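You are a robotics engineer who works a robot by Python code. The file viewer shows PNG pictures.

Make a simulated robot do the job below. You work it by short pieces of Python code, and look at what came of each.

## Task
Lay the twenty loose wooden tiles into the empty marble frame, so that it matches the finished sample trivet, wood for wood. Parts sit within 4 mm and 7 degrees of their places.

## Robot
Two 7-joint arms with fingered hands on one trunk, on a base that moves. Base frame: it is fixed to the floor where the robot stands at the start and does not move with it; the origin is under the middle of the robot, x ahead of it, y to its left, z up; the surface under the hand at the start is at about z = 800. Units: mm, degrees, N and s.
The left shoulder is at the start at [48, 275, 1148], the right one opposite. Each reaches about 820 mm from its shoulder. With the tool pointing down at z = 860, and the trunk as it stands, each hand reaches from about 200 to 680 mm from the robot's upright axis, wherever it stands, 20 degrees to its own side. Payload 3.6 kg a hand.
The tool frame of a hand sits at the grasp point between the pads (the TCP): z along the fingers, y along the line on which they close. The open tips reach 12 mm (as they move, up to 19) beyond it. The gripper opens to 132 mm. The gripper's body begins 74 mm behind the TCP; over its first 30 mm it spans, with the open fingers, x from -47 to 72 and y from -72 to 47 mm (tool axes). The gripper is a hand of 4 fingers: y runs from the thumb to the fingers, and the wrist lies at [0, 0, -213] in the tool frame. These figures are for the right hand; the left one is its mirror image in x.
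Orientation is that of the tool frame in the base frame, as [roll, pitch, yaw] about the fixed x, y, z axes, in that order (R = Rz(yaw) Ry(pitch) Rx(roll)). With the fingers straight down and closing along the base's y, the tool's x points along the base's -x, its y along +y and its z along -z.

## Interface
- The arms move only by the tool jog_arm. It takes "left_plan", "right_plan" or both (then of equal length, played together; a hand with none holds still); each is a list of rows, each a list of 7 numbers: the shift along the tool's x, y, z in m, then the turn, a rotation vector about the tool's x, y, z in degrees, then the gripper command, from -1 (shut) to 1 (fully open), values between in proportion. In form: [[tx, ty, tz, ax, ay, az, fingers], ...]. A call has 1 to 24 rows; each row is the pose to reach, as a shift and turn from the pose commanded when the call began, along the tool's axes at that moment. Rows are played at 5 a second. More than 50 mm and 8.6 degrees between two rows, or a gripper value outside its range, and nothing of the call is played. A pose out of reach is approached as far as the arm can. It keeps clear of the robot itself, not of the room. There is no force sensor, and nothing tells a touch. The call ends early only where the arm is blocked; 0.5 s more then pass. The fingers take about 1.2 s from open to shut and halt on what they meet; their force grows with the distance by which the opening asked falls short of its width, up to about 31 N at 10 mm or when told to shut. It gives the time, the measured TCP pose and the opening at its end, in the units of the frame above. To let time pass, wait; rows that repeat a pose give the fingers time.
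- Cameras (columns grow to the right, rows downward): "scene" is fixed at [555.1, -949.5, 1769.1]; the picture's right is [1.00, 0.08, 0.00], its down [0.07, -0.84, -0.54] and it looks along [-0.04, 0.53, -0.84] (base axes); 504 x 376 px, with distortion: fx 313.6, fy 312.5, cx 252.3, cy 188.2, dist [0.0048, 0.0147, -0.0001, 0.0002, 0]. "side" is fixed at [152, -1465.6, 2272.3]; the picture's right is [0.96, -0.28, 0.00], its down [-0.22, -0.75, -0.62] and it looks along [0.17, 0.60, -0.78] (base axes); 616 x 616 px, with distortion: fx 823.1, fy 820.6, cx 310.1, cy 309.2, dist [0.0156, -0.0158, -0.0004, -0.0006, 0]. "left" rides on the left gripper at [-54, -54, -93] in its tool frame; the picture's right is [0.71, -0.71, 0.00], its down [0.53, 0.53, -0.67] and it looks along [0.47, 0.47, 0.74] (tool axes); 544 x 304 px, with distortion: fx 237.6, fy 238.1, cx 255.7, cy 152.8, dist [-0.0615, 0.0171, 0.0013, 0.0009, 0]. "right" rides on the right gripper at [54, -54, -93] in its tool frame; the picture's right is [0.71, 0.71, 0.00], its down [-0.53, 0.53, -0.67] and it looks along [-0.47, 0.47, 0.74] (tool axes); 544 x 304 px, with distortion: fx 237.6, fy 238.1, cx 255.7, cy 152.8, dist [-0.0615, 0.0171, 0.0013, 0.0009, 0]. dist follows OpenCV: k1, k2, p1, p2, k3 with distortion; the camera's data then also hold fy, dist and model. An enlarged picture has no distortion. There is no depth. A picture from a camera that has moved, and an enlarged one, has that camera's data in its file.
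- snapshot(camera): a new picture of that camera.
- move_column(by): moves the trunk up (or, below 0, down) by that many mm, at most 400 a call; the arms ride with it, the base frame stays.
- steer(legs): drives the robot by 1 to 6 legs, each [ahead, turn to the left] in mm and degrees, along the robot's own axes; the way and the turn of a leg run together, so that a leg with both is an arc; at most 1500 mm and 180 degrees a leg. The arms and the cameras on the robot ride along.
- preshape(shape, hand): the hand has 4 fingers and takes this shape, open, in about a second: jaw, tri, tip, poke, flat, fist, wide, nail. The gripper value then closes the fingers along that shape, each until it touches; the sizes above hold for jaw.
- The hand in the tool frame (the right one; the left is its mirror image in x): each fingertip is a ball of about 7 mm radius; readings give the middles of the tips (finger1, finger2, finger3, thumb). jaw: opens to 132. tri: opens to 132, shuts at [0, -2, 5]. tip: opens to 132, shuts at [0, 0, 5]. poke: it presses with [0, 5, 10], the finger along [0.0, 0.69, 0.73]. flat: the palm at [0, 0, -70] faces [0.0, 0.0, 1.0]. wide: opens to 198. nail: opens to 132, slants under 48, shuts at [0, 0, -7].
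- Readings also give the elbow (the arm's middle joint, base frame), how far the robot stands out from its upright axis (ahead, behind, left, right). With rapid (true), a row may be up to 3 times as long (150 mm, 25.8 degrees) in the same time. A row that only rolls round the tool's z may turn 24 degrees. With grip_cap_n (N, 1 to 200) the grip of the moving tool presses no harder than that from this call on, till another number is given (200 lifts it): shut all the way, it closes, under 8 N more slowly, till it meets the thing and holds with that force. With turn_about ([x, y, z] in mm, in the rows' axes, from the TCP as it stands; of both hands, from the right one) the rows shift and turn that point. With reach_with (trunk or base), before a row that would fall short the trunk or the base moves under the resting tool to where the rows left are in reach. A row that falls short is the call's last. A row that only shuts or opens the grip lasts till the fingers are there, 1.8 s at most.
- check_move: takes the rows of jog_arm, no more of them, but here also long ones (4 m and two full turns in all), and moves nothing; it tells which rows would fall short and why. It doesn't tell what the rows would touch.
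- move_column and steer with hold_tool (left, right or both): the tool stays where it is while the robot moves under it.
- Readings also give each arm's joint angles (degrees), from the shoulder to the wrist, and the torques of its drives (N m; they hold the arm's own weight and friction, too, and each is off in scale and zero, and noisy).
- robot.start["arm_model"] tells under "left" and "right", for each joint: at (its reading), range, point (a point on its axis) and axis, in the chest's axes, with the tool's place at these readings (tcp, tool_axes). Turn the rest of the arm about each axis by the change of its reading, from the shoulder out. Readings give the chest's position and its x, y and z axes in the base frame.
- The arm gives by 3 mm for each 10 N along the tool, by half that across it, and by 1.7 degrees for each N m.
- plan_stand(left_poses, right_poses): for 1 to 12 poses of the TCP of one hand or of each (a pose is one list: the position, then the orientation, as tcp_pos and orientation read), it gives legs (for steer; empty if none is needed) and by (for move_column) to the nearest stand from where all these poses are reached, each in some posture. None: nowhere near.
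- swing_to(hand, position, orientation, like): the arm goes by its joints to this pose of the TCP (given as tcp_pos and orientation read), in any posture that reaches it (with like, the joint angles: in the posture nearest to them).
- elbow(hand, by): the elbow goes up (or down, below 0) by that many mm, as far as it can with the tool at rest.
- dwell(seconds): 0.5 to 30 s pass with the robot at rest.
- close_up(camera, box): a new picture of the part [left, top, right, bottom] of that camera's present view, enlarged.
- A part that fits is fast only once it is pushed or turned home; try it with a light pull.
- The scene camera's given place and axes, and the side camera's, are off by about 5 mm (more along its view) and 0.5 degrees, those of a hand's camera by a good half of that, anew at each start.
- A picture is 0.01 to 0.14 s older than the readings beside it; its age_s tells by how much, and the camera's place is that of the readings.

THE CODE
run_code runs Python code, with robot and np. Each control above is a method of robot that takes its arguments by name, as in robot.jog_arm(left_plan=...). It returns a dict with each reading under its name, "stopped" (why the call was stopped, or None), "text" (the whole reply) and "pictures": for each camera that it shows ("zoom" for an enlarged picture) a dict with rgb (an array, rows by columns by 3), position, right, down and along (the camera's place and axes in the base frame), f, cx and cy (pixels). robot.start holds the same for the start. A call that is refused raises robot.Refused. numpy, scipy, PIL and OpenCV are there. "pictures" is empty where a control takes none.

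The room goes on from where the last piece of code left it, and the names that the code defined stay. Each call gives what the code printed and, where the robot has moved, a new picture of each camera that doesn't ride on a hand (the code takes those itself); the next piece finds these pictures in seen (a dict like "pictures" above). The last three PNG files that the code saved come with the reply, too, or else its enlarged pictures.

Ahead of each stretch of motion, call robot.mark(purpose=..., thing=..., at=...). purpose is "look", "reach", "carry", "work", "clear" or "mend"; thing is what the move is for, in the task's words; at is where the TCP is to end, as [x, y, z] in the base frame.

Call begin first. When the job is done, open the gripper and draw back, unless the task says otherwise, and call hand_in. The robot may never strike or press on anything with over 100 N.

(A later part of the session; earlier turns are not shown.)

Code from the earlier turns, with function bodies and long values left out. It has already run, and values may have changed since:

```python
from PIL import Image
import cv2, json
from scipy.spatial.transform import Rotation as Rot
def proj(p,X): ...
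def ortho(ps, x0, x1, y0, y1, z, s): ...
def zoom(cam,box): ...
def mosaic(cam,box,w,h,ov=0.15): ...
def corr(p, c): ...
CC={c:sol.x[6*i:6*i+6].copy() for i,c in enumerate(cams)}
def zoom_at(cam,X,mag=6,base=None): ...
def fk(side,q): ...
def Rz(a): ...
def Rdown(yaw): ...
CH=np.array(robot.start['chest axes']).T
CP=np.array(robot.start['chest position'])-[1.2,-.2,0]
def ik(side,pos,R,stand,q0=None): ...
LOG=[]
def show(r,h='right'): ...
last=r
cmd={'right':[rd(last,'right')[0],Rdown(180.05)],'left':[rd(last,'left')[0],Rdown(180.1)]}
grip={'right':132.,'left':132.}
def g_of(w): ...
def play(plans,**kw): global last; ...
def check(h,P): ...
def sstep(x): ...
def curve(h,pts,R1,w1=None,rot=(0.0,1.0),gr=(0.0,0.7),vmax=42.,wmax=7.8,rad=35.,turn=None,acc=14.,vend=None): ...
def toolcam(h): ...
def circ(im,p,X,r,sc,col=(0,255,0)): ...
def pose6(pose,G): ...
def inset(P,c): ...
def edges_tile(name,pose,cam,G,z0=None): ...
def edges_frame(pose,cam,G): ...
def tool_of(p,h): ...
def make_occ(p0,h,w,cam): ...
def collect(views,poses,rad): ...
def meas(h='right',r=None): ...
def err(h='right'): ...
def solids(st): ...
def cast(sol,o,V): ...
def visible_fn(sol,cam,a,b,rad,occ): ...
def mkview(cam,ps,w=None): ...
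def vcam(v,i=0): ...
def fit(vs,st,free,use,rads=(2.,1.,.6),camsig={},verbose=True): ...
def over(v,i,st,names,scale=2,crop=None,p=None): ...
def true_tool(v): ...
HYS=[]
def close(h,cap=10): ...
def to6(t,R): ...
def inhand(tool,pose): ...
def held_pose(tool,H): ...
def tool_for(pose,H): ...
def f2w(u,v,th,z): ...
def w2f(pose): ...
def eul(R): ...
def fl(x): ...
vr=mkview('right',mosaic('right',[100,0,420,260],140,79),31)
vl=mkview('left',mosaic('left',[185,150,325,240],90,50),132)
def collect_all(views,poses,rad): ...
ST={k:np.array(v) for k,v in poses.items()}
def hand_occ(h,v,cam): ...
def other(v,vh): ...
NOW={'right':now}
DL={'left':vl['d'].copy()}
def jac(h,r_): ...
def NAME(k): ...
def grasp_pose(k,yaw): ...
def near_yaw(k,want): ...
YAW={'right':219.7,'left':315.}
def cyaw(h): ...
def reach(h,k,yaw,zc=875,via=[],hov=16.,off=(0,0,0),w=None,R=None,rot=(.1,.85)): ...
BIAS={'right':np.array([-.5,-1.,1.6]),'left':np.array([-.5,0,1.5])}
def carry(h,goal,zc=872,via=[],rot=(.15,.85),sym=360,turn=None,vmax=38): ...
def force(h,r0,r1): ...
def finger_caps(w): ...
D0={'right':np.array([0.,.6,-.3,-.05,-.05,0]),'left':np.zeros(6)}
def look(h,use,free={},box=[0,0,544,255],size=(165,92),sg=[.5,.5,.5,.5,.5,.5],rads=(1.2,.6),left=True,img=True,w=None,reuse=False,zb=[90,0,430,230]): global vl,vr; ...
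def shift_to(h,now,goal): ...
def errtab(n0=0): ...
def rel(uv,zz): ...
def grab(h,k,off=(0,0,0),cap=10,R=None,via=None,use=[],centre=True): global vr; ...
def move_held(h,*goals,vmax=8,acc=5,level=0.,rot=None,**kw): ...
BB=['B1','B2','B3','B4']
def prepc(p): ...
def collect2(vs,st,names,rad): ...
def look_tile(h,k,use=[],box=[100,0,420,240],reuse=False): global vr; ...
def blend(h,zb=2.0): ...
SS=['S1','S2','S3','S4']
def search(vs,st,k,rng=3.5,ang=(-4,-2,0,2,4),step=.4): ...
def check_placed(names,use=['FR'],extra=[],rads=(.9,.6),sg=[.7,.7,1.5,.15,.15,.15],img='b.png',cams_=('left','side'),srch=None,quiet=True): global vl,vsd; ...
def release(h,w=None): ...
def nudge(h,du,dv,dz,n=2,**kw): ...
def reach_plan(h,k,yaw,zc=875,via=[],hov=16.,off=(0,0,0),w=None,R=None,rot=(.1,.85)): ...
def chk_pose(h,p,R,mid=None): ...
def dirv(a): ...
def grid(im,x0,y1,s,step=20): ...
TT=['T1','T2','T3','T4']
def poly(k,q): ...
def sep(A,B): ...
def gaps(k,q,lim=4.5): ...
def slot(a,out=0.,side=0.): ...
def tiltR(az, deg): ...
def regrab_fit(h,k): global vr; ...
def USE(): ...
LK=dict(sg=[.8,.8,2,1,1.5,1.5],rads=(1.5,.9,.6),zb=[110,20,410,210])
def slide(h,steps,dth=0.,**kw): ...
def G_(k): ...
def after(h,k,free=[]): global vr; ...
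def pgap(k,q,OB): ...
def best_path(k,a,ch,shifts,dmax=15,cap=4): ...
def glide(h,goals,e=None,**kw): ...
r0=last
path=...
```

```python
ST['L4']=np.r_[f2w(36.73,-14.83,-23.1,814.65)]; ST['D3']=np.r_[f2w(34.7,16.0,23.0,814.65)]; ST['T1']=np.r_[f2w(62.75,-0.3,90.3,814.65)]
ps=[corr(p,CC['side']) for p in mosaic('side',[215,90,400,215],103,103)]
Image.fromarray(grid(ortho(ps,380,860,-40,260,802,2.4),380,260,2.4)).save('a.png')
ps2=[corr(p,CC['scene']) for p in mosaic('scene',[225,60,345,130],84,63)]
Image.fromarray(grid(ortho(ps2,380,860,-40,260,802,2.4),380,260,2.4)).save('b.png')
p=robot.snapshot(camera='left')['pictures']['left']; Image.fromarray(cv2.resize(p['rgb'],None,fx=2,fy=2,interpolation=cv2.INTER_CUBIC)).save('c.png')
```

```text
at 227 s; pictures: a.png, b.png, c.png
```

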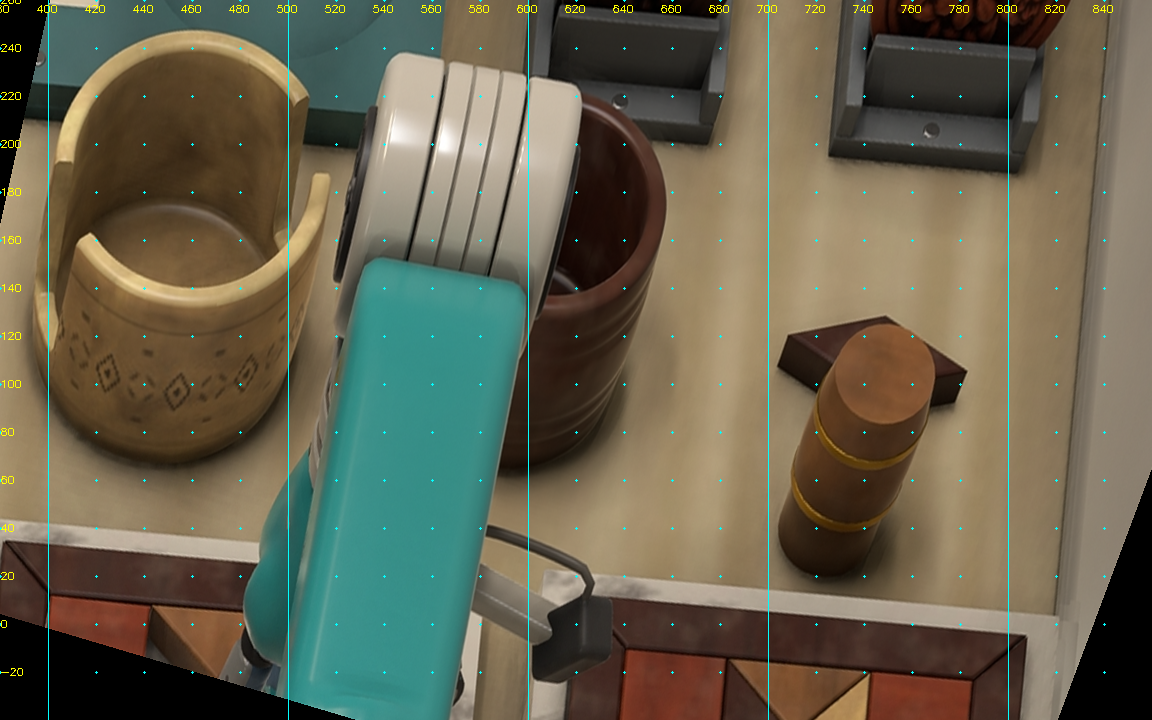

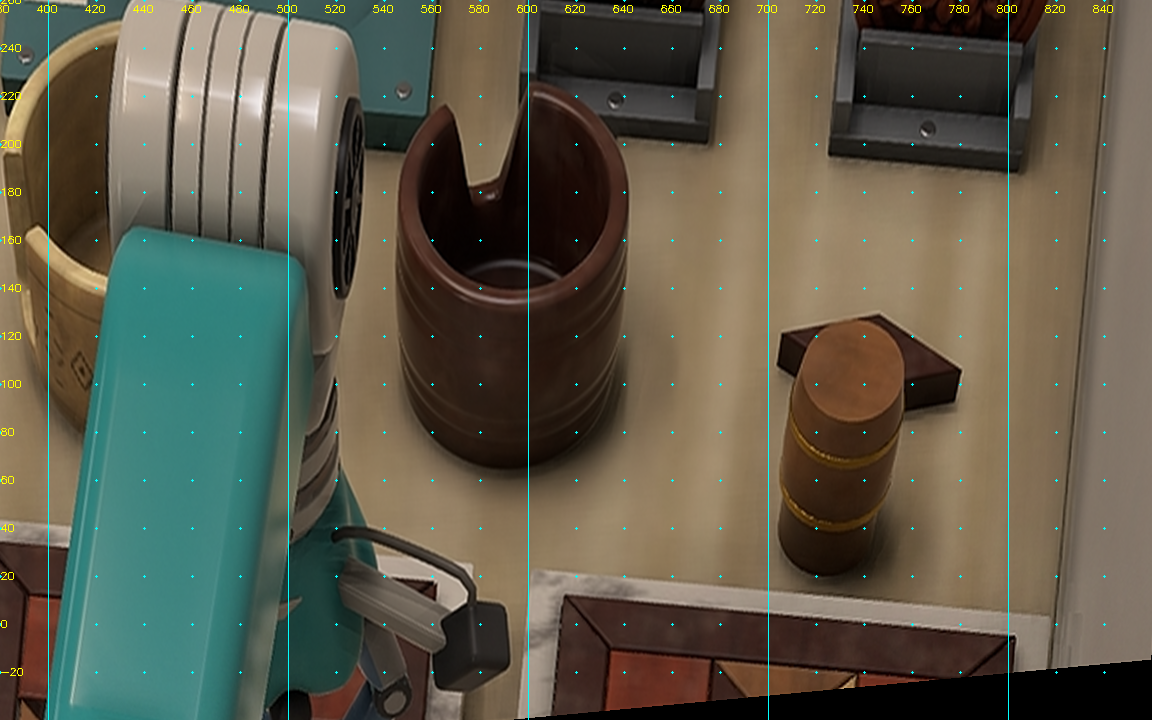

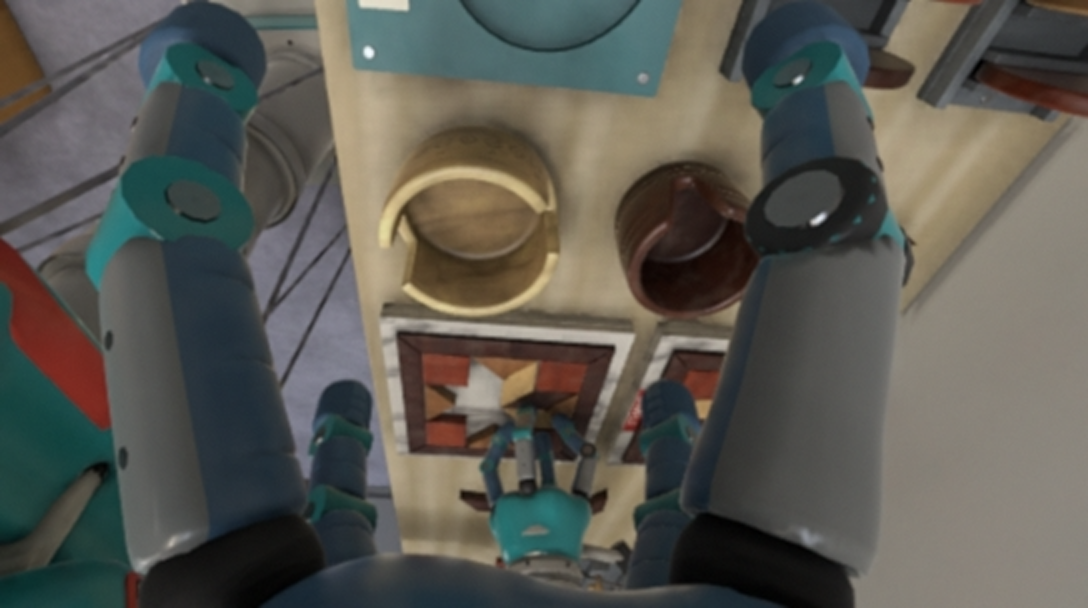

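```python
qL=np.array(last['left_joint angles']); qR=np.array(last['right_joint angles'])
st0=(98.5,0,0,0); print('now',ik('left',cmd['left'][0],cmd['left'][1],st0,qL))
for hd in(-7.5,):
    st1=(98.5,0,hd,0)
    for yaw in(213.5,303.5,393.5):
        g,R=grasp_pose('D4',yaw); g=g+dirv(123.5)*8
        q,e=ik('left',g,R,st1,qL); print(hd,yaw,'D4',q.round(0),round(e,1))
        w=f2w(*slot(112.5,1),825)
        q2,e=ik('left',np.r_[w[:2],840],Rdown(yaw-61),st1,q); print('      slot',q2.round(0),round(e,1),'elbow',(Rz(hd)@CH@fk('left',q2)[2][3]+Rz(hd)@CP+[98.5,0,0]).round(0))
    for k,yaw in(('L1',283.8),('D2',380.5),('L3',376.6),('L3',196.6),('D1',277.8)):
        g,R=grasp_pose(k,yaw); q,e=ik('right',g,R,st1,qR); print(k,yaw,q.round(0),round(e,1))
print(CC)
```

```text
now (array([101.19,  69.45, -82.26, 122.76, -71.97,  83.02, 117.7 ]), np.float64(4.1736670288879055e-06))
-7.5 213.5 D4 [ 84.  24. -91.  36. -78.  75. -22.] 0.0
      slot [ 92.  22. -91. 101. -92.  72. -13.] 0.0 elbow [ 490.  218. 1142.]
-7.5 303.5 D4 [ 84.  24. -91.  36. -78.  75.  68.] 0.0
      slot [ 92.  22. -91. 101. -92.  72.  77.] 0.0 elbow [ 490.  218. 1142.]
-7.5 393.5 D4 [ 84.  24. -91.  36. -78.  75. 158.] 0.0
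      slot [ 92.  22. -91. 101. -92.  72. 167.] 0.0 elbow [ 490.  218. 1142.]
L1 283.8 [  53.   57.  -55.  104. -106.   89.   32.] 0.0
D2 380.5 [  60.   47.  -56.   82. -107.   89.  -76.] 0.0
L3 376.6 [  39.   93.  -59.   90.  -84.   66. -108.] 0.0
L3 196.6 [ 39.  93. -59.  90. -84.  66.  73.] 0.0
D1 277.8 [  48.   65.  -56.  120. -107.   87.   47.] 0.0
{'scene': array([-1.68, -2.96, -0.81, -0.14, -0.19, -0.71]), 'side': array([-1.35, -1.03,  0.62, -0.09,  0.28,  0.22]), 'right': array([ 1.1 ,  1.24,  0.74, -0.18, -0.38,  0.47]), 'left': array([ 1.12,  0.73,  3.3 , -0.14, -0.09,  0.09])}
at 227 s; pictures: none, as the robot has not moved
```

```python
B0=np.array([96.,0,0]); gL1,_=grasp_pose('L1',283.8); pre=Rz(7.5)@(gL1-B0)+B0; pre[2]=866
robot.mark(purpose='reach',thing=NAME('L1'),at=fl(gL1))
p0=cmd['right'][0]; y0=cyaw('right')
P=curve('right',[[p0[0],p0[1],866],pre],Rdown(291.3),45,rad=25,turn=291.3-y0,gr=(.2,.8))
r=play({'right':P}); YAW['right']=291.3; print(len(P)); show(r)
check_placed(TT+SS+['L2','D3','L4'],use=['FR']+BB,srch=[],rads=(1.1,.8,.6),cams_=('left',))
```

```text
9
t 228.9 stop None right tcp [543.1, -279.5, 865.1] [179.9, -0.2, -69.2] w 44.8 q [58.4, 60.4, -54.2, 107.1, -100.6, 92.9, 34.6]
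   tips [[29.5, 0.1, 4.4], [-0.5, 29.0, 5.3], [-29.1, -0.2, 5.4], [0.3, -28.3, 4.7]] base [95.4, -6.0, 0.1] chest [105.0, -1.1, 1120.5]
  PLACED T1 [ 62.61  -0.24  89.89 814.64  -0.     0.  ]
  PLACED T2 [ -0.9  -62.27   1.06 814.67  -0.    -0.15]
  PLACED T3 [  -0.04   61.8  -179.4   814.83   -0.07    0.01]
  PLACED T4 [-61.26   1.11 -89.92 814.89  -0.08  -0.02]
  PLACED S1 [-51.67 -51.14   0.22 814.78  -0.03  -0.07]
  PLACED S2 [ 51.21  51.46  -0.05 814.62   0.14  -0.08]
  PLACED S3 [-51.78  51.01   0.18 814.87  -0.07  -0.14]
  PLACED S4 [ 50.4  -51.98  90.37 814.91  -0.45   0.32]
  PLACED L2 [ 14.27  36.27  68.55 814.74  -0.09  -0.  ]
  PLACED D3 [ 35.16  15.54  22.97 814.72  -0.09  -0.  ]
  PLACED L4 [ 36.44 -14.78 -22.9  814.64  -0.    -0.  ]
at 229 s; pictures: scene, side, b.png
```

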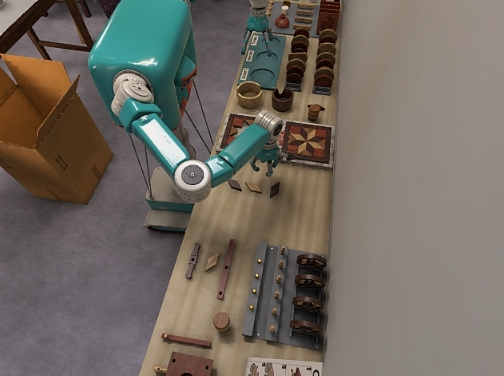

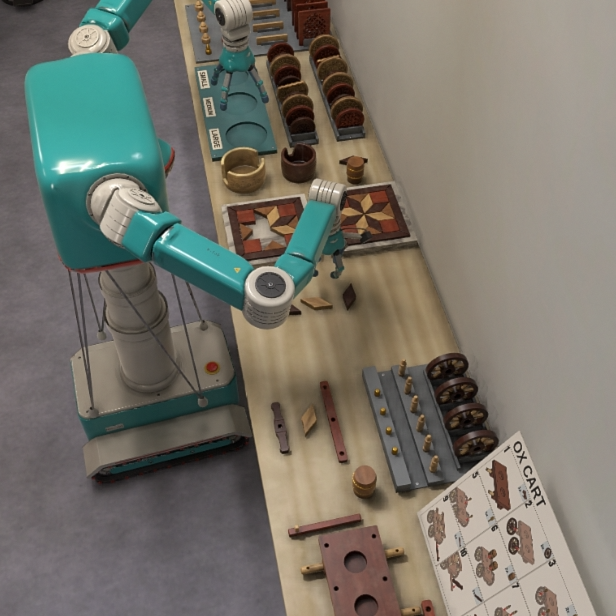

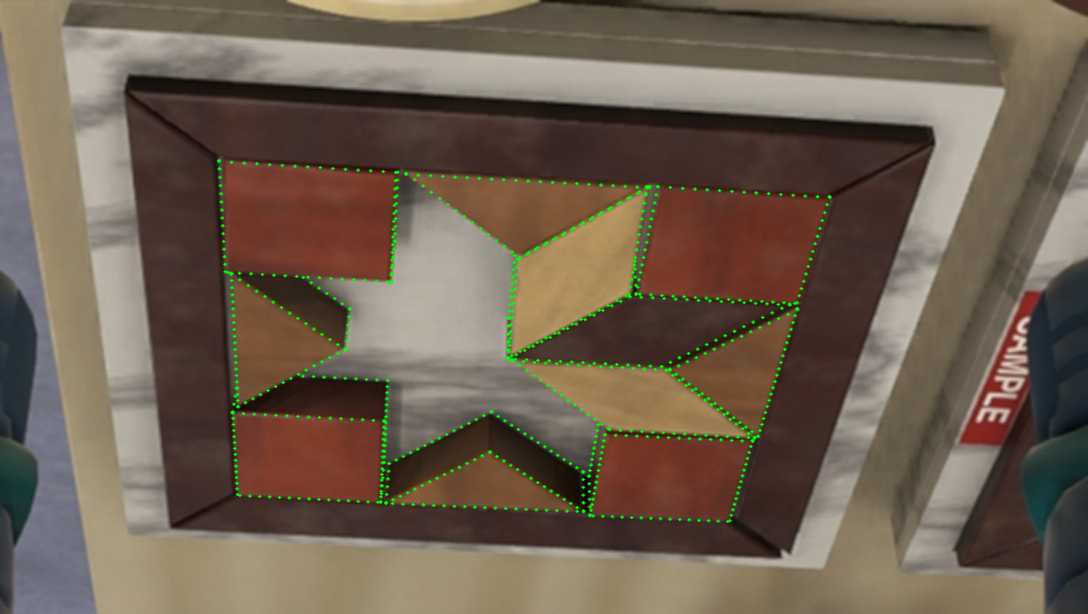

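```python
gD4,_=grasp_pose('D4',303.5)
robot.mark(purpose='reach',thing=NAME('D4'),at=fl(gD4))
rb=last; ob={h:(cmd[h][0]-meas(h)[0],cmd[h][1]@meas(h)[1].T) for h in('left','right')}
r=robot.steer(legs=[[0,-7.5]]); LOG.append(r); last=r
print(r['text'])
for h in('left','right'): print(h,meas(h)[0],eul(meas(h)[1]),'old offset',ob[h][0])
```

```text
t: 230.3
left_tcp_pos: [497.8, 169.1, 1011.5]
left_orientation: [179.9, 0.1, -52.7]
left_gripper_width: 131.8
left_shape: jaw
left_fingertips: [[-73.1, -0.8, 5.5], [-0.6, 73.3, 4.9], [73.3, -0.3, 4.4], [0.1, -73.0, 5.4]]
left_joint angles: [101.9, 69.5, -81.8, 122.5, -71.1, 83.7, 117.5]
left_joint torques: [10.25, 2.47, 7.17, -0.61, -0.15, 0.08, 0.16]
left_elbow: [418.6, 449.7, 1250.5]
right_tcp_pos: [505.0, -330.2, 864.8]
right_orientation: [179.9, -0.1, -76.6]
right_gripper_width: 44.8
right_shape: jaw
right_fingertips: [[29.5, 0.1, 4.4], [-0.5, 29.0, 5.3], [-29.1, -0.2, 5.4], [0.3, -28.3, 4.7]]
right_joint angles: [58.4, 60.5, -54.2, 107.1, -100.6, 92.9, 34.5]
right_joint torques: [13.44, 4.14, 4.28, 0.97, 0.01, 0.03, -0.04]
right_elbow: [286.5, -524.1, 1072.1]
trunk travel left (down, up): [-397.0, 278.0]
robot x, y, heading: [100.7, 6.1, -7.9]
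stands out: [545.0, 261.0, 549.0, 571.0]
chest position: [108.3, 4.4, 1120.2]
chest axes: [[0.9904, -0.1322, -0.0404], [0.1323, 0.9912, 0.0], [0.04, -0.0054, 0.9992]]
left [ 497.93  170.23 1010.96] [179.9    0.18 -52.77] old offset [-0.34 -0.49 -1.33]
right [ 505.32 -330.43  864.96] [179.95  -0.25 -76.7 ] old offset [ 0.66 -1.55  0.99]
at 230 s; pictures: scene, side
```

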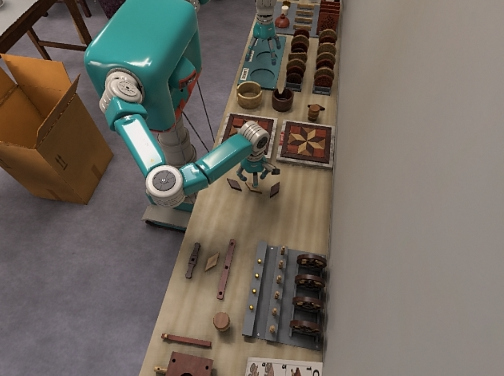

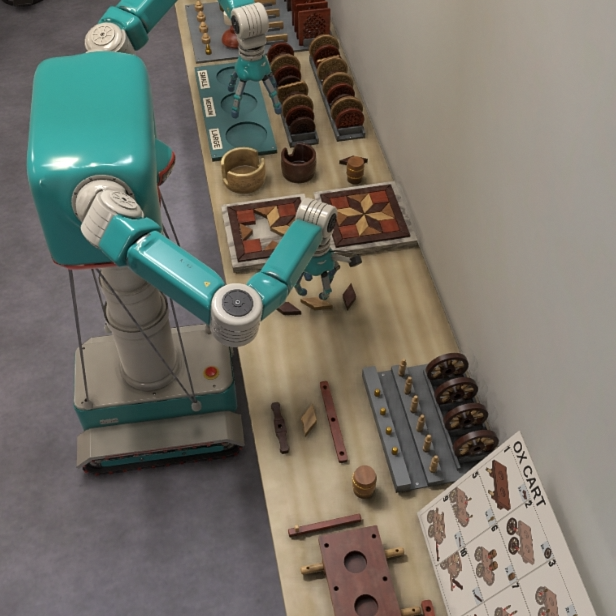

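```python
tb,Rb_=true_tool(vl)
pl=robot.snapshot(camera='left')['pictures']['left']
cs=np.array([np.r_[f2w(a,b,0,0)[:2],z] for a in(-108,108) for b in(-108,108) for z in(802,828)]); uv=proj(corr(pl,CC['left']),cs); print(uv.min(0),uv.max(0))
v2=mkview('left',mosaic('left',[*(uv.min(0)-3),*(uv.max(0)+3)],90,50),132); v2['d']=DL['left'].copy()
for rad in (4,2,1,.7): fit([v2],ST,{},USE(),rads=(rad,),verbose=False)
ta,Ra=true_tool(v2); print(tb,eul(Rb_),ta,eul(Ra),v2['d'])
dR=Ra@Rb_.T; print('turn',Rot.from_matrix(dR).as_rotvec(degrees=True))
Image.fromarray(over(v2,0,ST,USE(),p=zoom('left',[*(uv.min(0)-3),*(uv.max(0)+3)]))).save('a.png')
for h in('left','right'):
    t=robot.check_move(**{h+'_plan':[[0,0,0,0,0,0,g_of(grip[h])]]})['text']; print(t)
```

```text
[181.49 132.18] [323.91 223.96]
[ 471.66  215.84 1010.53] [179.95  -0.03 -44.82] [ 498.98  170.99 1010.74] [179.95   0.   -52.73] [ 0.65  0.2  -0.08 -0.09  0.14  0.07]
turn [ 0.02  0.03 -7.92]
every row is in reach
left fingertips at the last pose, as now bent (base frame): [[452.0, 228.0, 1006.0], [438.0, 126.0, 1006.0], [541.0, 112.0, 1006.0], [555.0, 214.0, 1006.0]]
every row is in reach
right fingertips at the last pose, as now bent (base frame): [[511.0, -359.0, 860.0], [476.0, -338.0, 859.0], [498.0, -303.0, 858.0], [533.0, -324.0, 859.0]]
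at 230 s; pictures: scene, side, a.png
```

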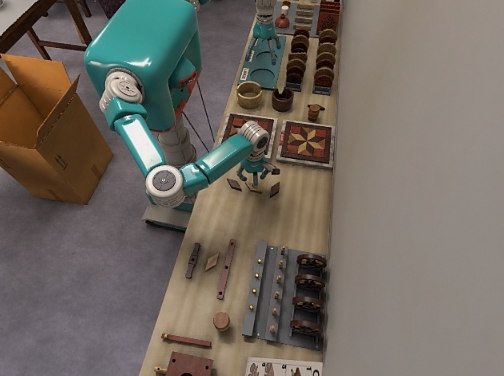

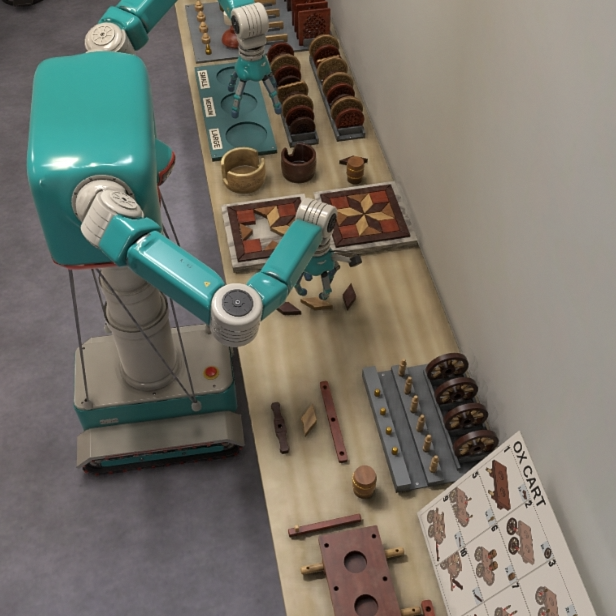

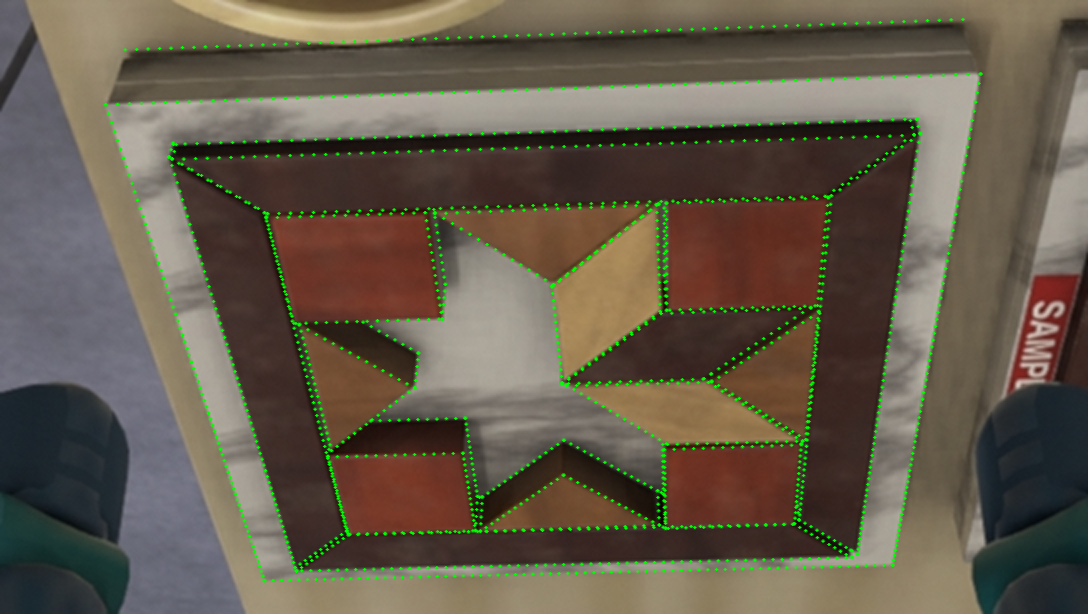

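```python
for h,dth in(('left',-7.85),('right',-7.6)):
    cmd[h]=[meas(h)[0]+.5*Rz(dth)@ob[h][0],Rz(dth)@cmd[h][1]]; YAW[h]+=dth; print(h,cmd[h][0],eul(cmd[h][1]))
HYS.clear()
vsd=mkview('side',[zoom('side',[218,180,324,286])]); 
v2['w']=None
nm=['S3','S1','T3','T4','T2','L2']
fit([v2,vsd],ST,{k:[.7,.7,1.5,.15,.15,.15] for k in nm},['FR']+BB,rads=(.9,.6),verbose=False)
for k in nm: print(k,w2f(ST[k]))
QP=best_path('D4',112.5,90,[0,2,4,8,15,20,25,30,35,40])
offE=dirv(123.5)*7+dirv(33.5)*1
yE=near_yaw('D4',303.5)
g,R=grasp_pose('D4',yE); t=g+offE+[0,0,18]-BIAS['left']; p0=cmd['left'][0]
PL=curve('left',[[t[0]-25,t[1]+5,925],[t[0],t[1],895],t],R,58,rad=30,turn=yE-cyaw('left'),gr=(.05,.6),vend=5)
print(len(PL),check('left',PL+[(t-[0,0,18],R,58)]))
for p,_,w in PL: print(p.round(0),round(w))
```

```text
left [ 497.73  170.01 1010.3 ] [180.    -0.   -52.85]
right [ 505.54 -331.24  865.46] [180.    0.  -76.3]
S3 [-51.41  51.04   0.21 814.9   -0.05  -0.14]
S1 [-51.39 -51.21   0.2  814.76  -0.03  -0.05]
T3 [  -0.12   61.83 -179.31  814.78   -0.08    0.03]
T4 [-61.14   1.09 -90.35 814.82  -0.12  -0.02]
T2 [ -1.08 -62.3    0.49 814.67  -0.01  -0.11]
L2 [ 14.5   36.6   68.77 814.63  -0.11   0.01]
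0 lat 0.19 [-15.42  36.77 113.17] gap 0.61
2 lat 0.16 [-15.39  34.77 112.7 ] gap 0.91
4 lat 0.13 [-15.36  32.77 112.69] gap 0.93
8 lat 0.08 [-15.31  28.77 112.71] gap 0.97
15 lat 0.76 [-15.99  21.77 105.79] gap 1.22
20 lat 1.99 [-17.22  16.77  97.51] gap 2.15
25 lat 2.59 [-17.83  11.77  97.5 ] gap 2.87
30 lat 3.20 [-18.43   6.77  97.5 ] gap 3.58
35 lat 3.46 [-18.69   1.77  98.92] gap 4.00
40 lat 3.77 [-19.    -3.23 100.57] gap 4.00
13 every row is in reach
left fingertips at the last pose, as now bent (base frame): [[696.0, 167.0, 812.0], [676.0, 66.0, 812.0], [777.0, 45.0, 811.0], [798.0, 146.0, 811.0]]
[ 505.  168. 1007.] 132
[ 524.  163. 1000.] 127
[556. 154. 987.] 113
[594. 144. 972.] 96
[632. 133. 957.] 79
[669. 123. 943.] 63
[701. 114. 929.] 58
[725. 109. 910.] 58
[736. 106. 887.] 58
[738. 106. 866.] 58
[738. 106. 850.] 58
[738. 106. 839.] 58
[738. 106. 834.] 58
at 230 s; pictures: scene, side, 1789_zoom.png
```

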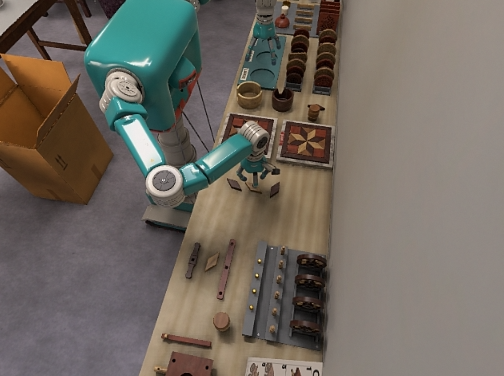

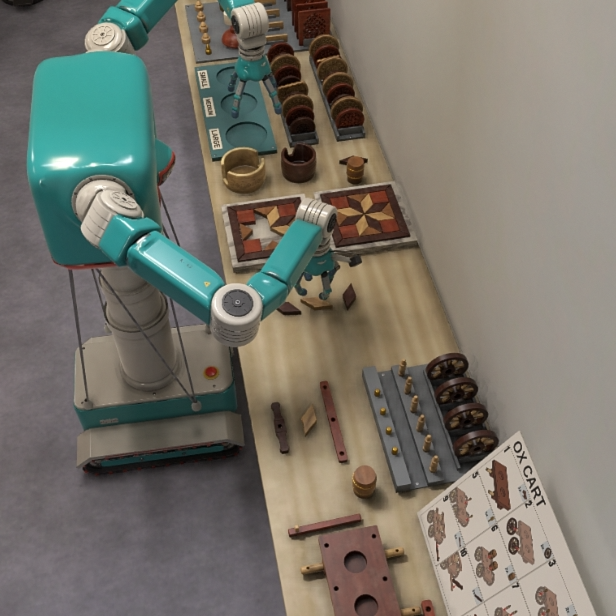

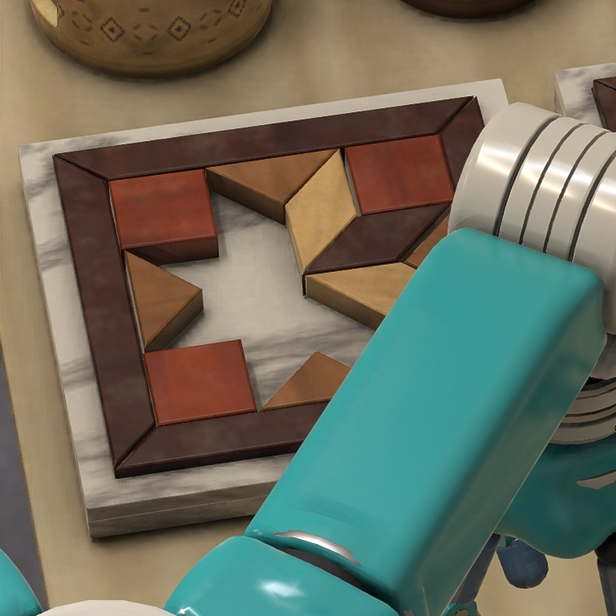

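```python
def drawbox(p,cam,pts,col=(0,255,0),s=2):
    im=cv2.resize(p['rgb'],None,fx=s,fy=s,interpolation=cv2.INTER_CUBIC); q=corr(p,CC[cam])
    for u in (proj(q,pts)+.5)*s-.5: cv2.circle(im,(int(u[0]),int(u[1])),2,col,-1)
    return im
pa=zoom('side',[315,80,395,160]); pb=zoom('scene',[285,50,369,113])
Image.fromarray(drawbox(pa,'side',np.array([[765,230,900]]),s=1.6)).save('a.png'); Image.fromarray(drawbox(pb,'scene',np.array([[765,230,900]]))).save('b.png')
pc=zoom('left',[420,0,544,70]); Image.fromarray(drawbox(pc,'left',np.array([[765,230,900]]))).save('c.png')
```

```text
at 230 s; pictures: a.png, b.png, c.png
```

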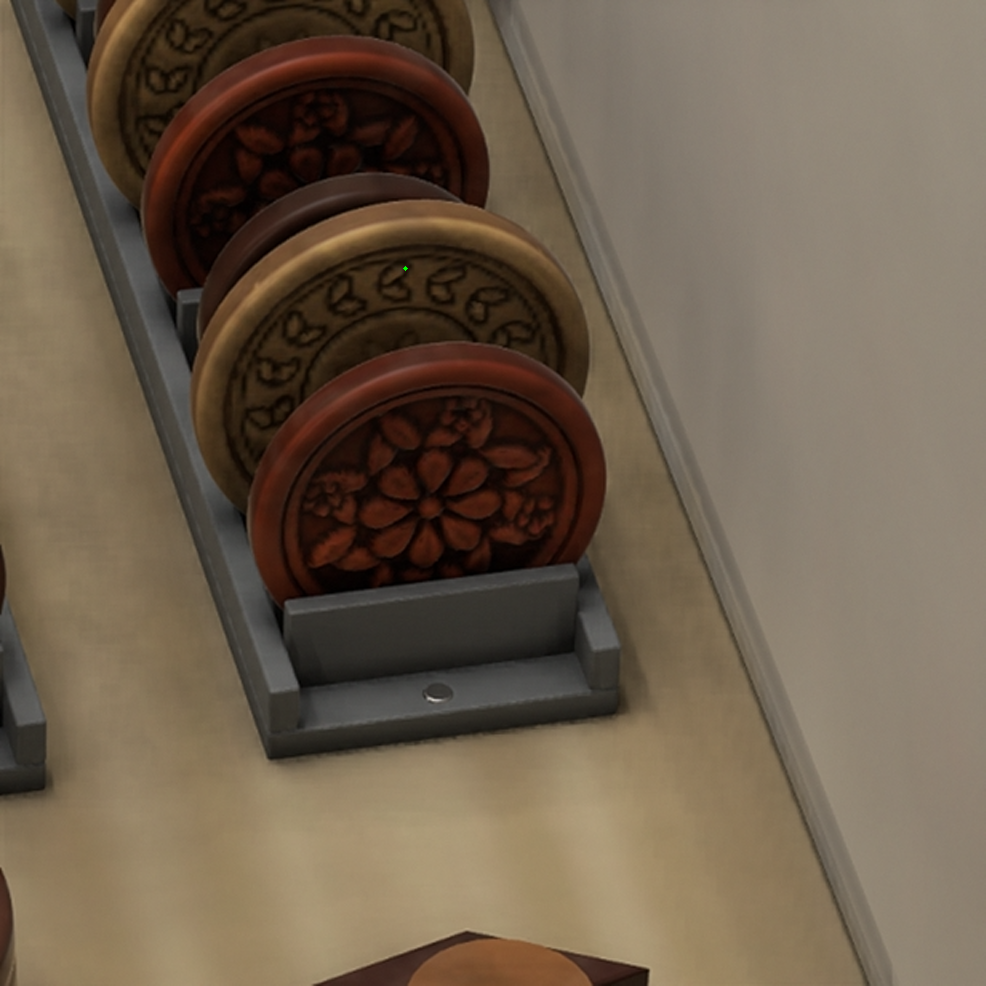

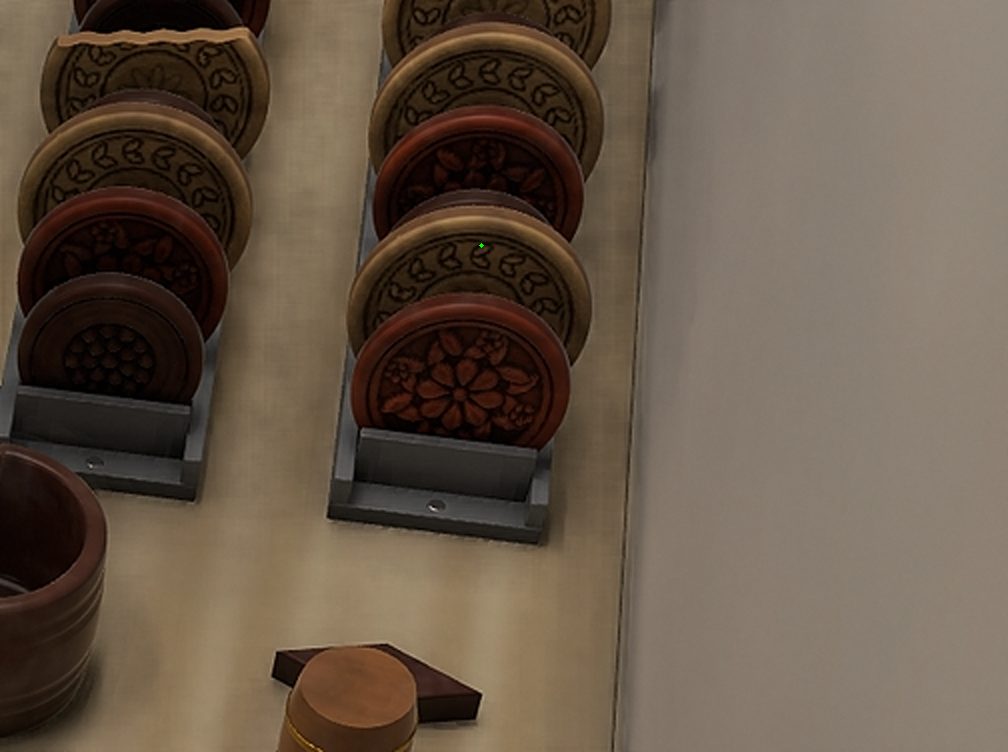

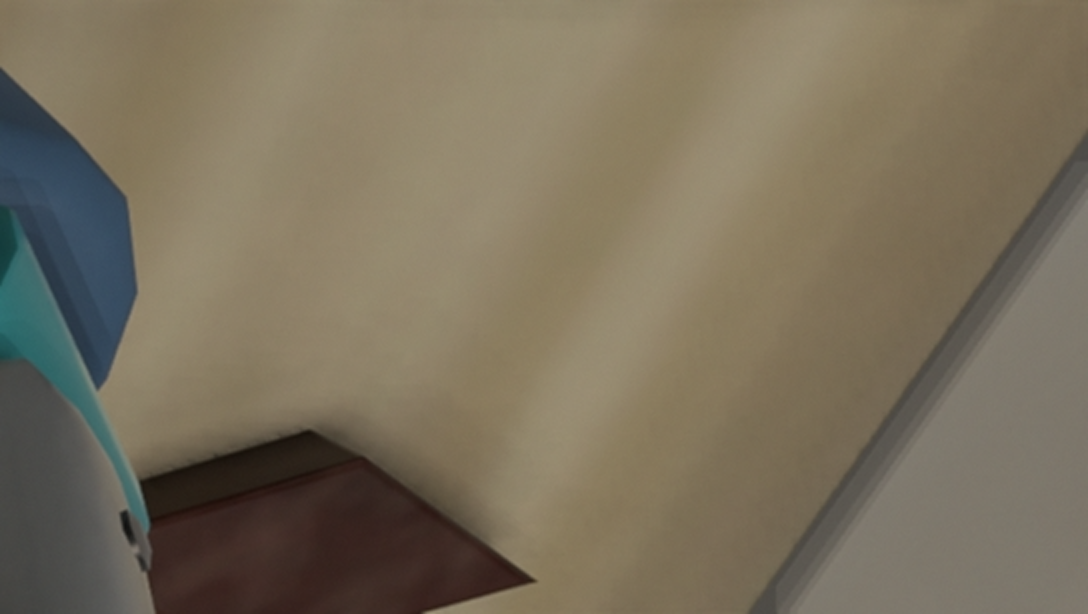

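```python
v3=mkview('left',mosaic('left',[400,30,520,100],90,50),132); v3['d']=DL['left'].copy(); v3['w']=132
st_=dict(ST); fit([v3],st_,{'D4':[1,1,1.5]},[],rads=(3,1.5,.8)); print(st_['D4'],ST['D4'])
if np.linalg.norm(st_['D4'][:2]-ST['D4'][:2])<4:
    robot.mark(purpose='reach',thing=NAME('D4'),at=fl(g+offE))
    r=play({'left':PL}); YAW['left']=yE; show(r,'left')
    look_tile('left','D4',use=[])
    Image.fromarray(cv2.resize(zoom_at('side',[735,100,860],6)['rgb'],None,fx=1.5,fy=1.5,interpolation=cv2.INTER_CUBIC)).save('c.png')
```

```text
D4 [739.62 100.51 -11.42] moved [-1.1   0.89  0.08] sd [0.69 0.62 0.24]
  edges {'le:D4': (50, 0.04)}
   left d [ 0.24  0.28 -0.09 -0.03  0.05  0.05]
[739.62 100.51 -11.42] [740.72  99.62 -11.51]
t 233.2 stop None left tcp [737.8, 105.1, 833.7] [179.8, 0.2, -56.6] w 56.8 q [85.5, 25.1, -86.9, 39.3, -81.0, 77.5, 70.8]
   tips [[-36.1, 0.4, 5.3], [0.5, 35.4, 5.0], [36.3, -0.3, 5.2], [0.2, -35.4, 6.9]] base [100.6, 6.1, -7.9] chest [108.1, 4.3, 1120.3]
  D4 [740.48 100.8  -11.24] moved [-0.24  1.18  0.27] sd [0.39 0.4  0.19]
  edges {'le:D4': (89, 0.06)}
   left d [ 0.27  0.68  0.18 -0.05  0.02  0.01]
  tool [737.45 106.42 833.76] [179.88   0.08 -56.63] err [-0.73  0.42 -0.34]
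at 233 s; pictures: scene, side, a.png, c.png
```

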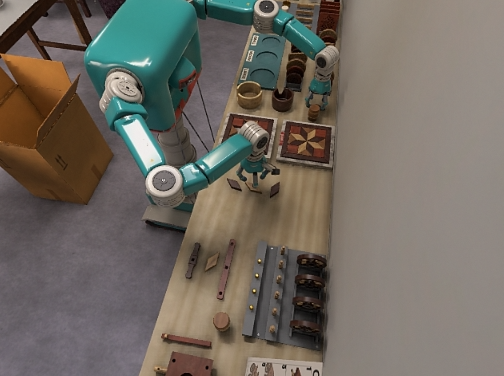

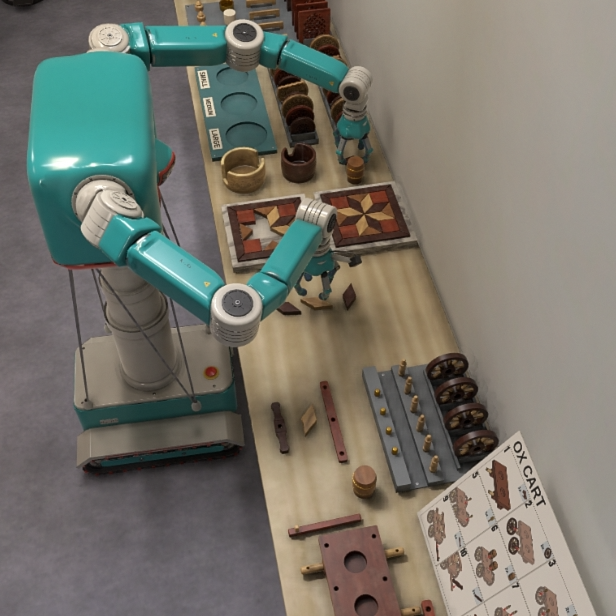

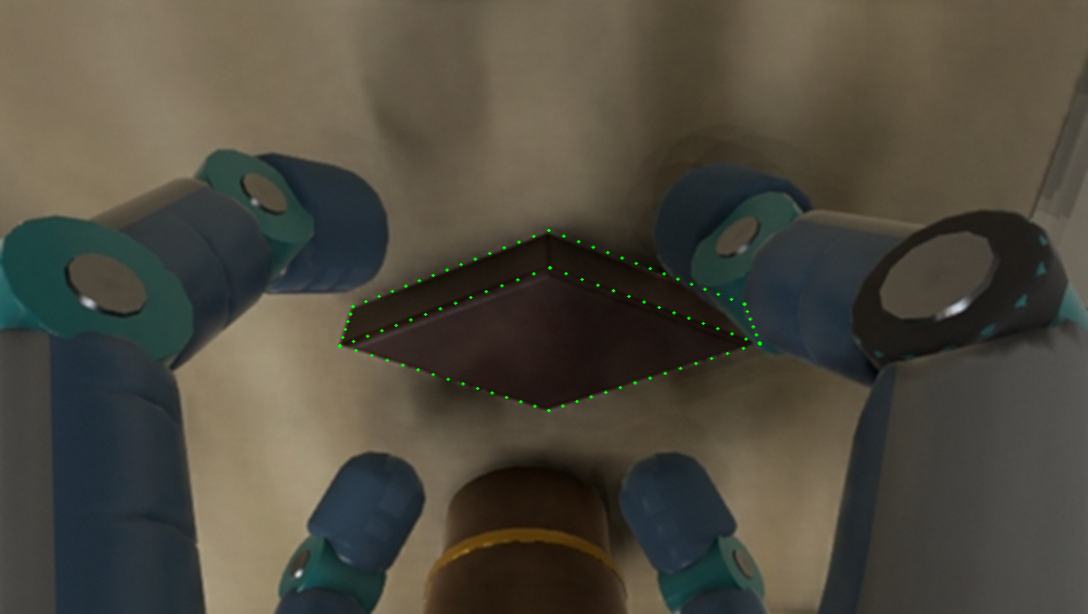

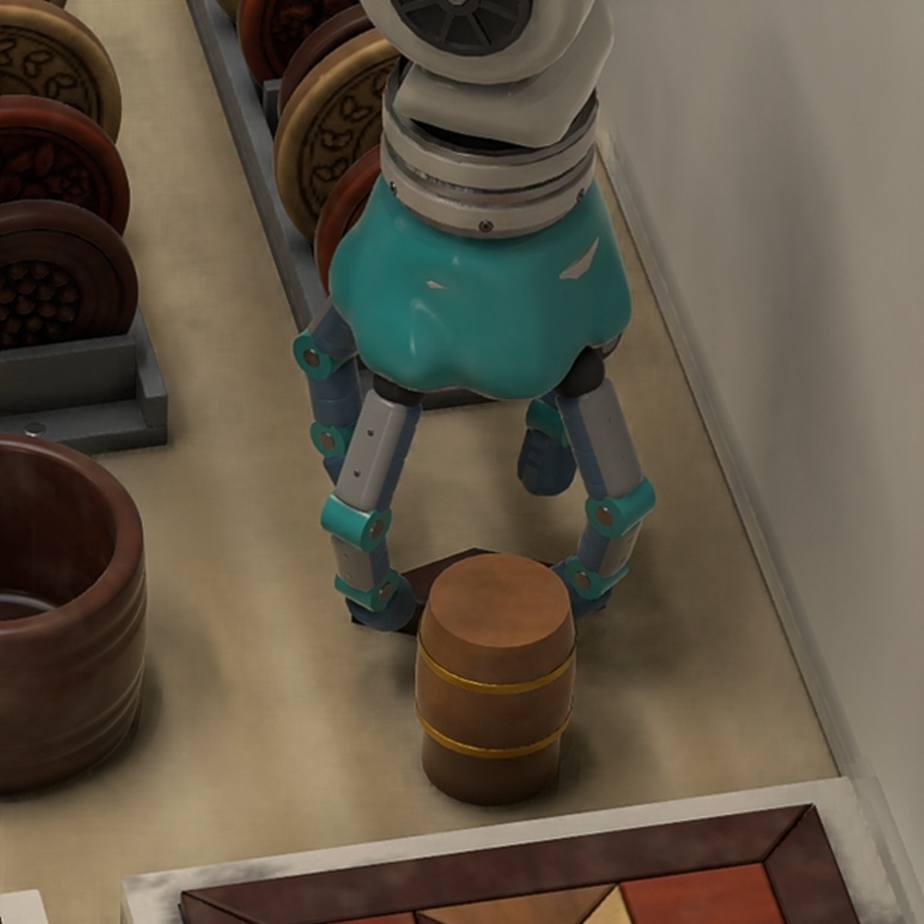

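```python
blend('left',0.3); print(NOW['left'][0]); grab('left','D4',off=offE,cap=5); regrab_fit('left','D4'); vgrasp=vr
```

```text
[737.45 106.42 834.1 ]
4 rows; at grasp [-0.43 -0.19  0.69]
t 235.9 stop None left tcp [736.2, 106.5, 819.4] [179.9, 0.2, -56.2] w 27.9 q [84.2, 24.0, -87.1, 37.6, -81.3, 76.4, 70.5]
   tips [[-18.3, -0.9, 6.0], [0.0, 22.7, 6.2], [24.9, -0.7, 6.4], [-0.1, -20.7, 5.6]] base [100.6, 6.1, -7.9] chest [108.0, 4.5, 1120.3]
  D4 [737.99 105.62 -10.16 802.01   0.02   0.02] moved [ 1.11 -1.96  1.08  0.01  0.02  0.02] sd [0.51 0.52 0.41 0.1  0.2  0.2 ]
  edges {'le:D4': (27, 0.03)}
   left d [-0.3  -0.41 -0.06  0.03 -0.02  0.  ]
  H [ 2.82  0.16 15.28] tool [736.63 108.03 817.3 ]
(array([-0. , -0.6]), 0)
  D4 [738.24 104.93 -10.07 802.    -0.01   0.  ] moved [ 0.25 -0.09  0.09  0.   -0.01  0.  ] sd [0.5  0.52 0.37 0.1  0.2  0.2 ]
  edges {'le:D4': (31, 0.02)}
   left d [-0.05 -0.02  0.01  0.   -0.    0.  ]
  H [ 3.06  0.27 15.53] tool [736.83 107.6  817.54]
at 236 s; pictures: scene, side, b.png
```

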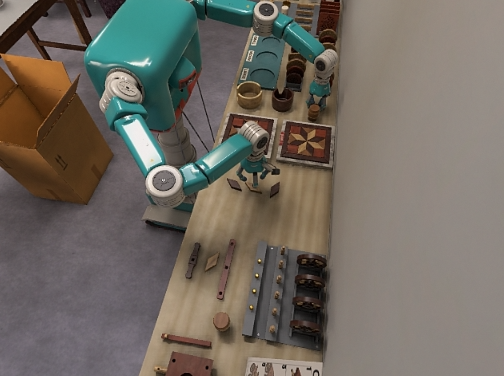

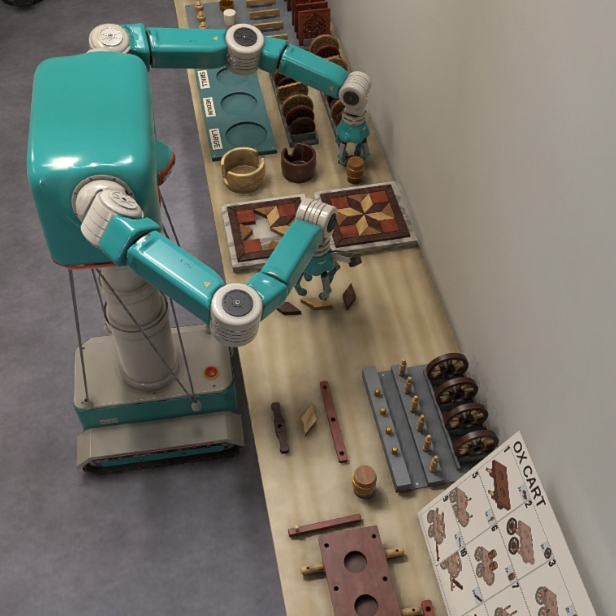

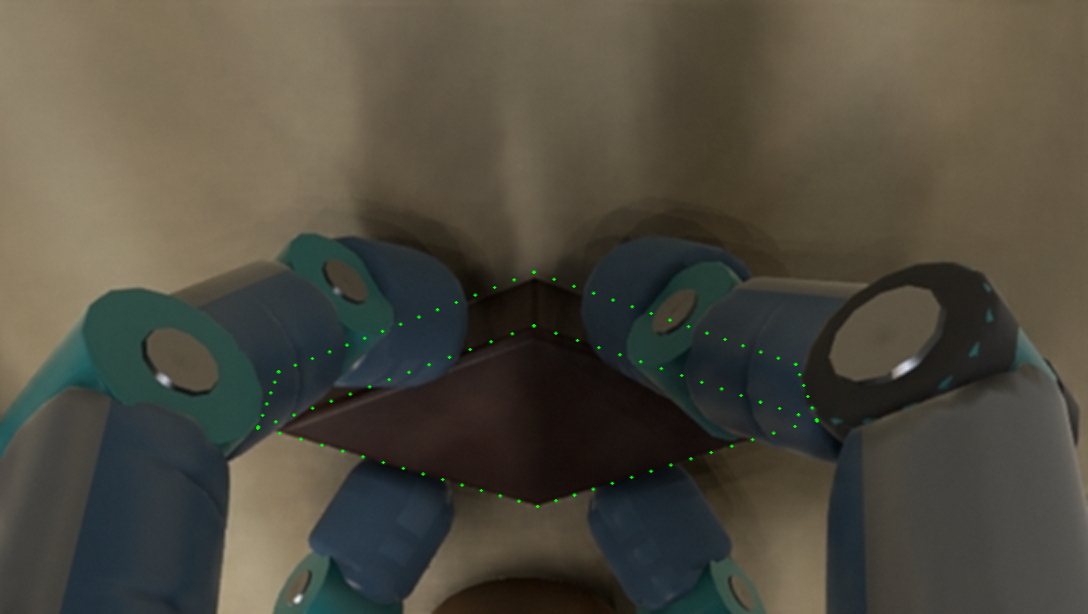

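```python
vr['w']=36
st_=dict(ST); vr['d']=D0['left'].copy()
fit([vr],st_,{'D4':[1,1,2,3,.2,.2]},[],rads=(1.2,.8,.5)); print(st_['D4'],inhand(true_tool(vr),st_['D4'])[0])
Image.fromarray(over(vr,0,st_,['D4'],p=zoom('left',[212,85,302,165]))).save('b.png')
```

```text
D4 [738.26 104.97 -10.06 802.11  -0.     0.01] moved [0.02 0.04 0.01 0.1  0.   0.01] sd [0.48 0.54 0.31 0.66 0.19 0.2 ]
  edges {'le:D4': (49, 0.04)}
   left d [-0.    0.    0.01 -0.    0.    0.  ]
[738.26 104.97 -10.06 802.11  -0.     0.01] [ 2.98  0.26 15.46]
at 236 s; pictures: b.png
```

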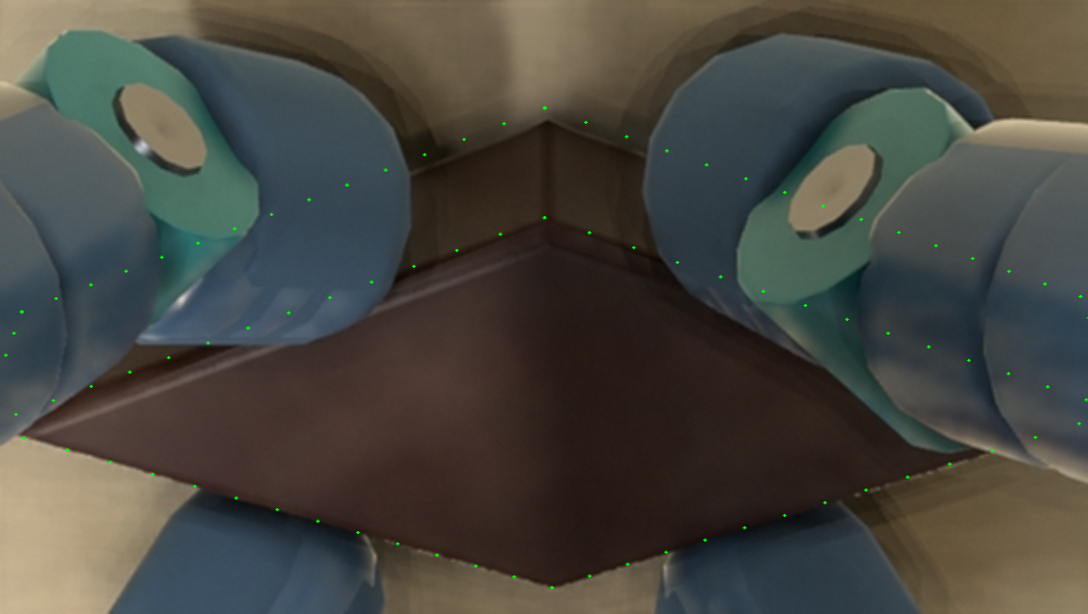

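```python
for init in([0,0,0],[-1,3,0],[-2,-3,0],[-2,3,0],[0,-3,0]):
    st_={k:np.array(v,float) for k,v in ST.items()}; vr['d']=D0['left'].copy(); st_['D4'][3:]+=init
    ob_=fit([vr],st_,{'D4':[2,2,2,3,4,2]},[],rads=(1.6,1.2,.8,.5),verbose=False); print(init,st_['D4'],inhand(true_tool(vr),st_['D4'])[0],len(ob_))
pz=zoom('left',[200,75,310,150]); Image.fromarray(np.clip(255*(cv2.resize(pz['rgb'],None,fx=2,fy=2,interpolation=cv2.INTER_CUBIC)/160.)**.7,0,255).astype(np.uint8)).save('b.png')
Image.fromarray(over(mkview('side',[zoom_at('side',[735,100,820],6)]),0,ST,['D4'])[300:900,300:1000]).save('c.png')
```

```text
[0, 0, 0] [738.25 104.95 -10.28 802.07   0.07   0.28] [ 2.99  0.28 15.49] 7
[-1, 3, 0] [738.16 104.01  -9.96 801.09  -0.26  -0.08] [ 3.77  0.91 16.46] 6
[-2, -3, 0] [738.31 104.96 -10.18 802.07  -0.2    0.3 ] [ 3.02  0.22 15.44] 7
[-2, 3, 0] [738.21 104.78 -10.4  801.85   0.07   0.32] [ 3.13  0.42 15.67] 7
[0, -3, 0] [738.24 104.88 -10.26 802.01  -0.07   0.29] [ 3.05  0.33 15.55] 7
at 236 s; pictures: b.png, c.png
```

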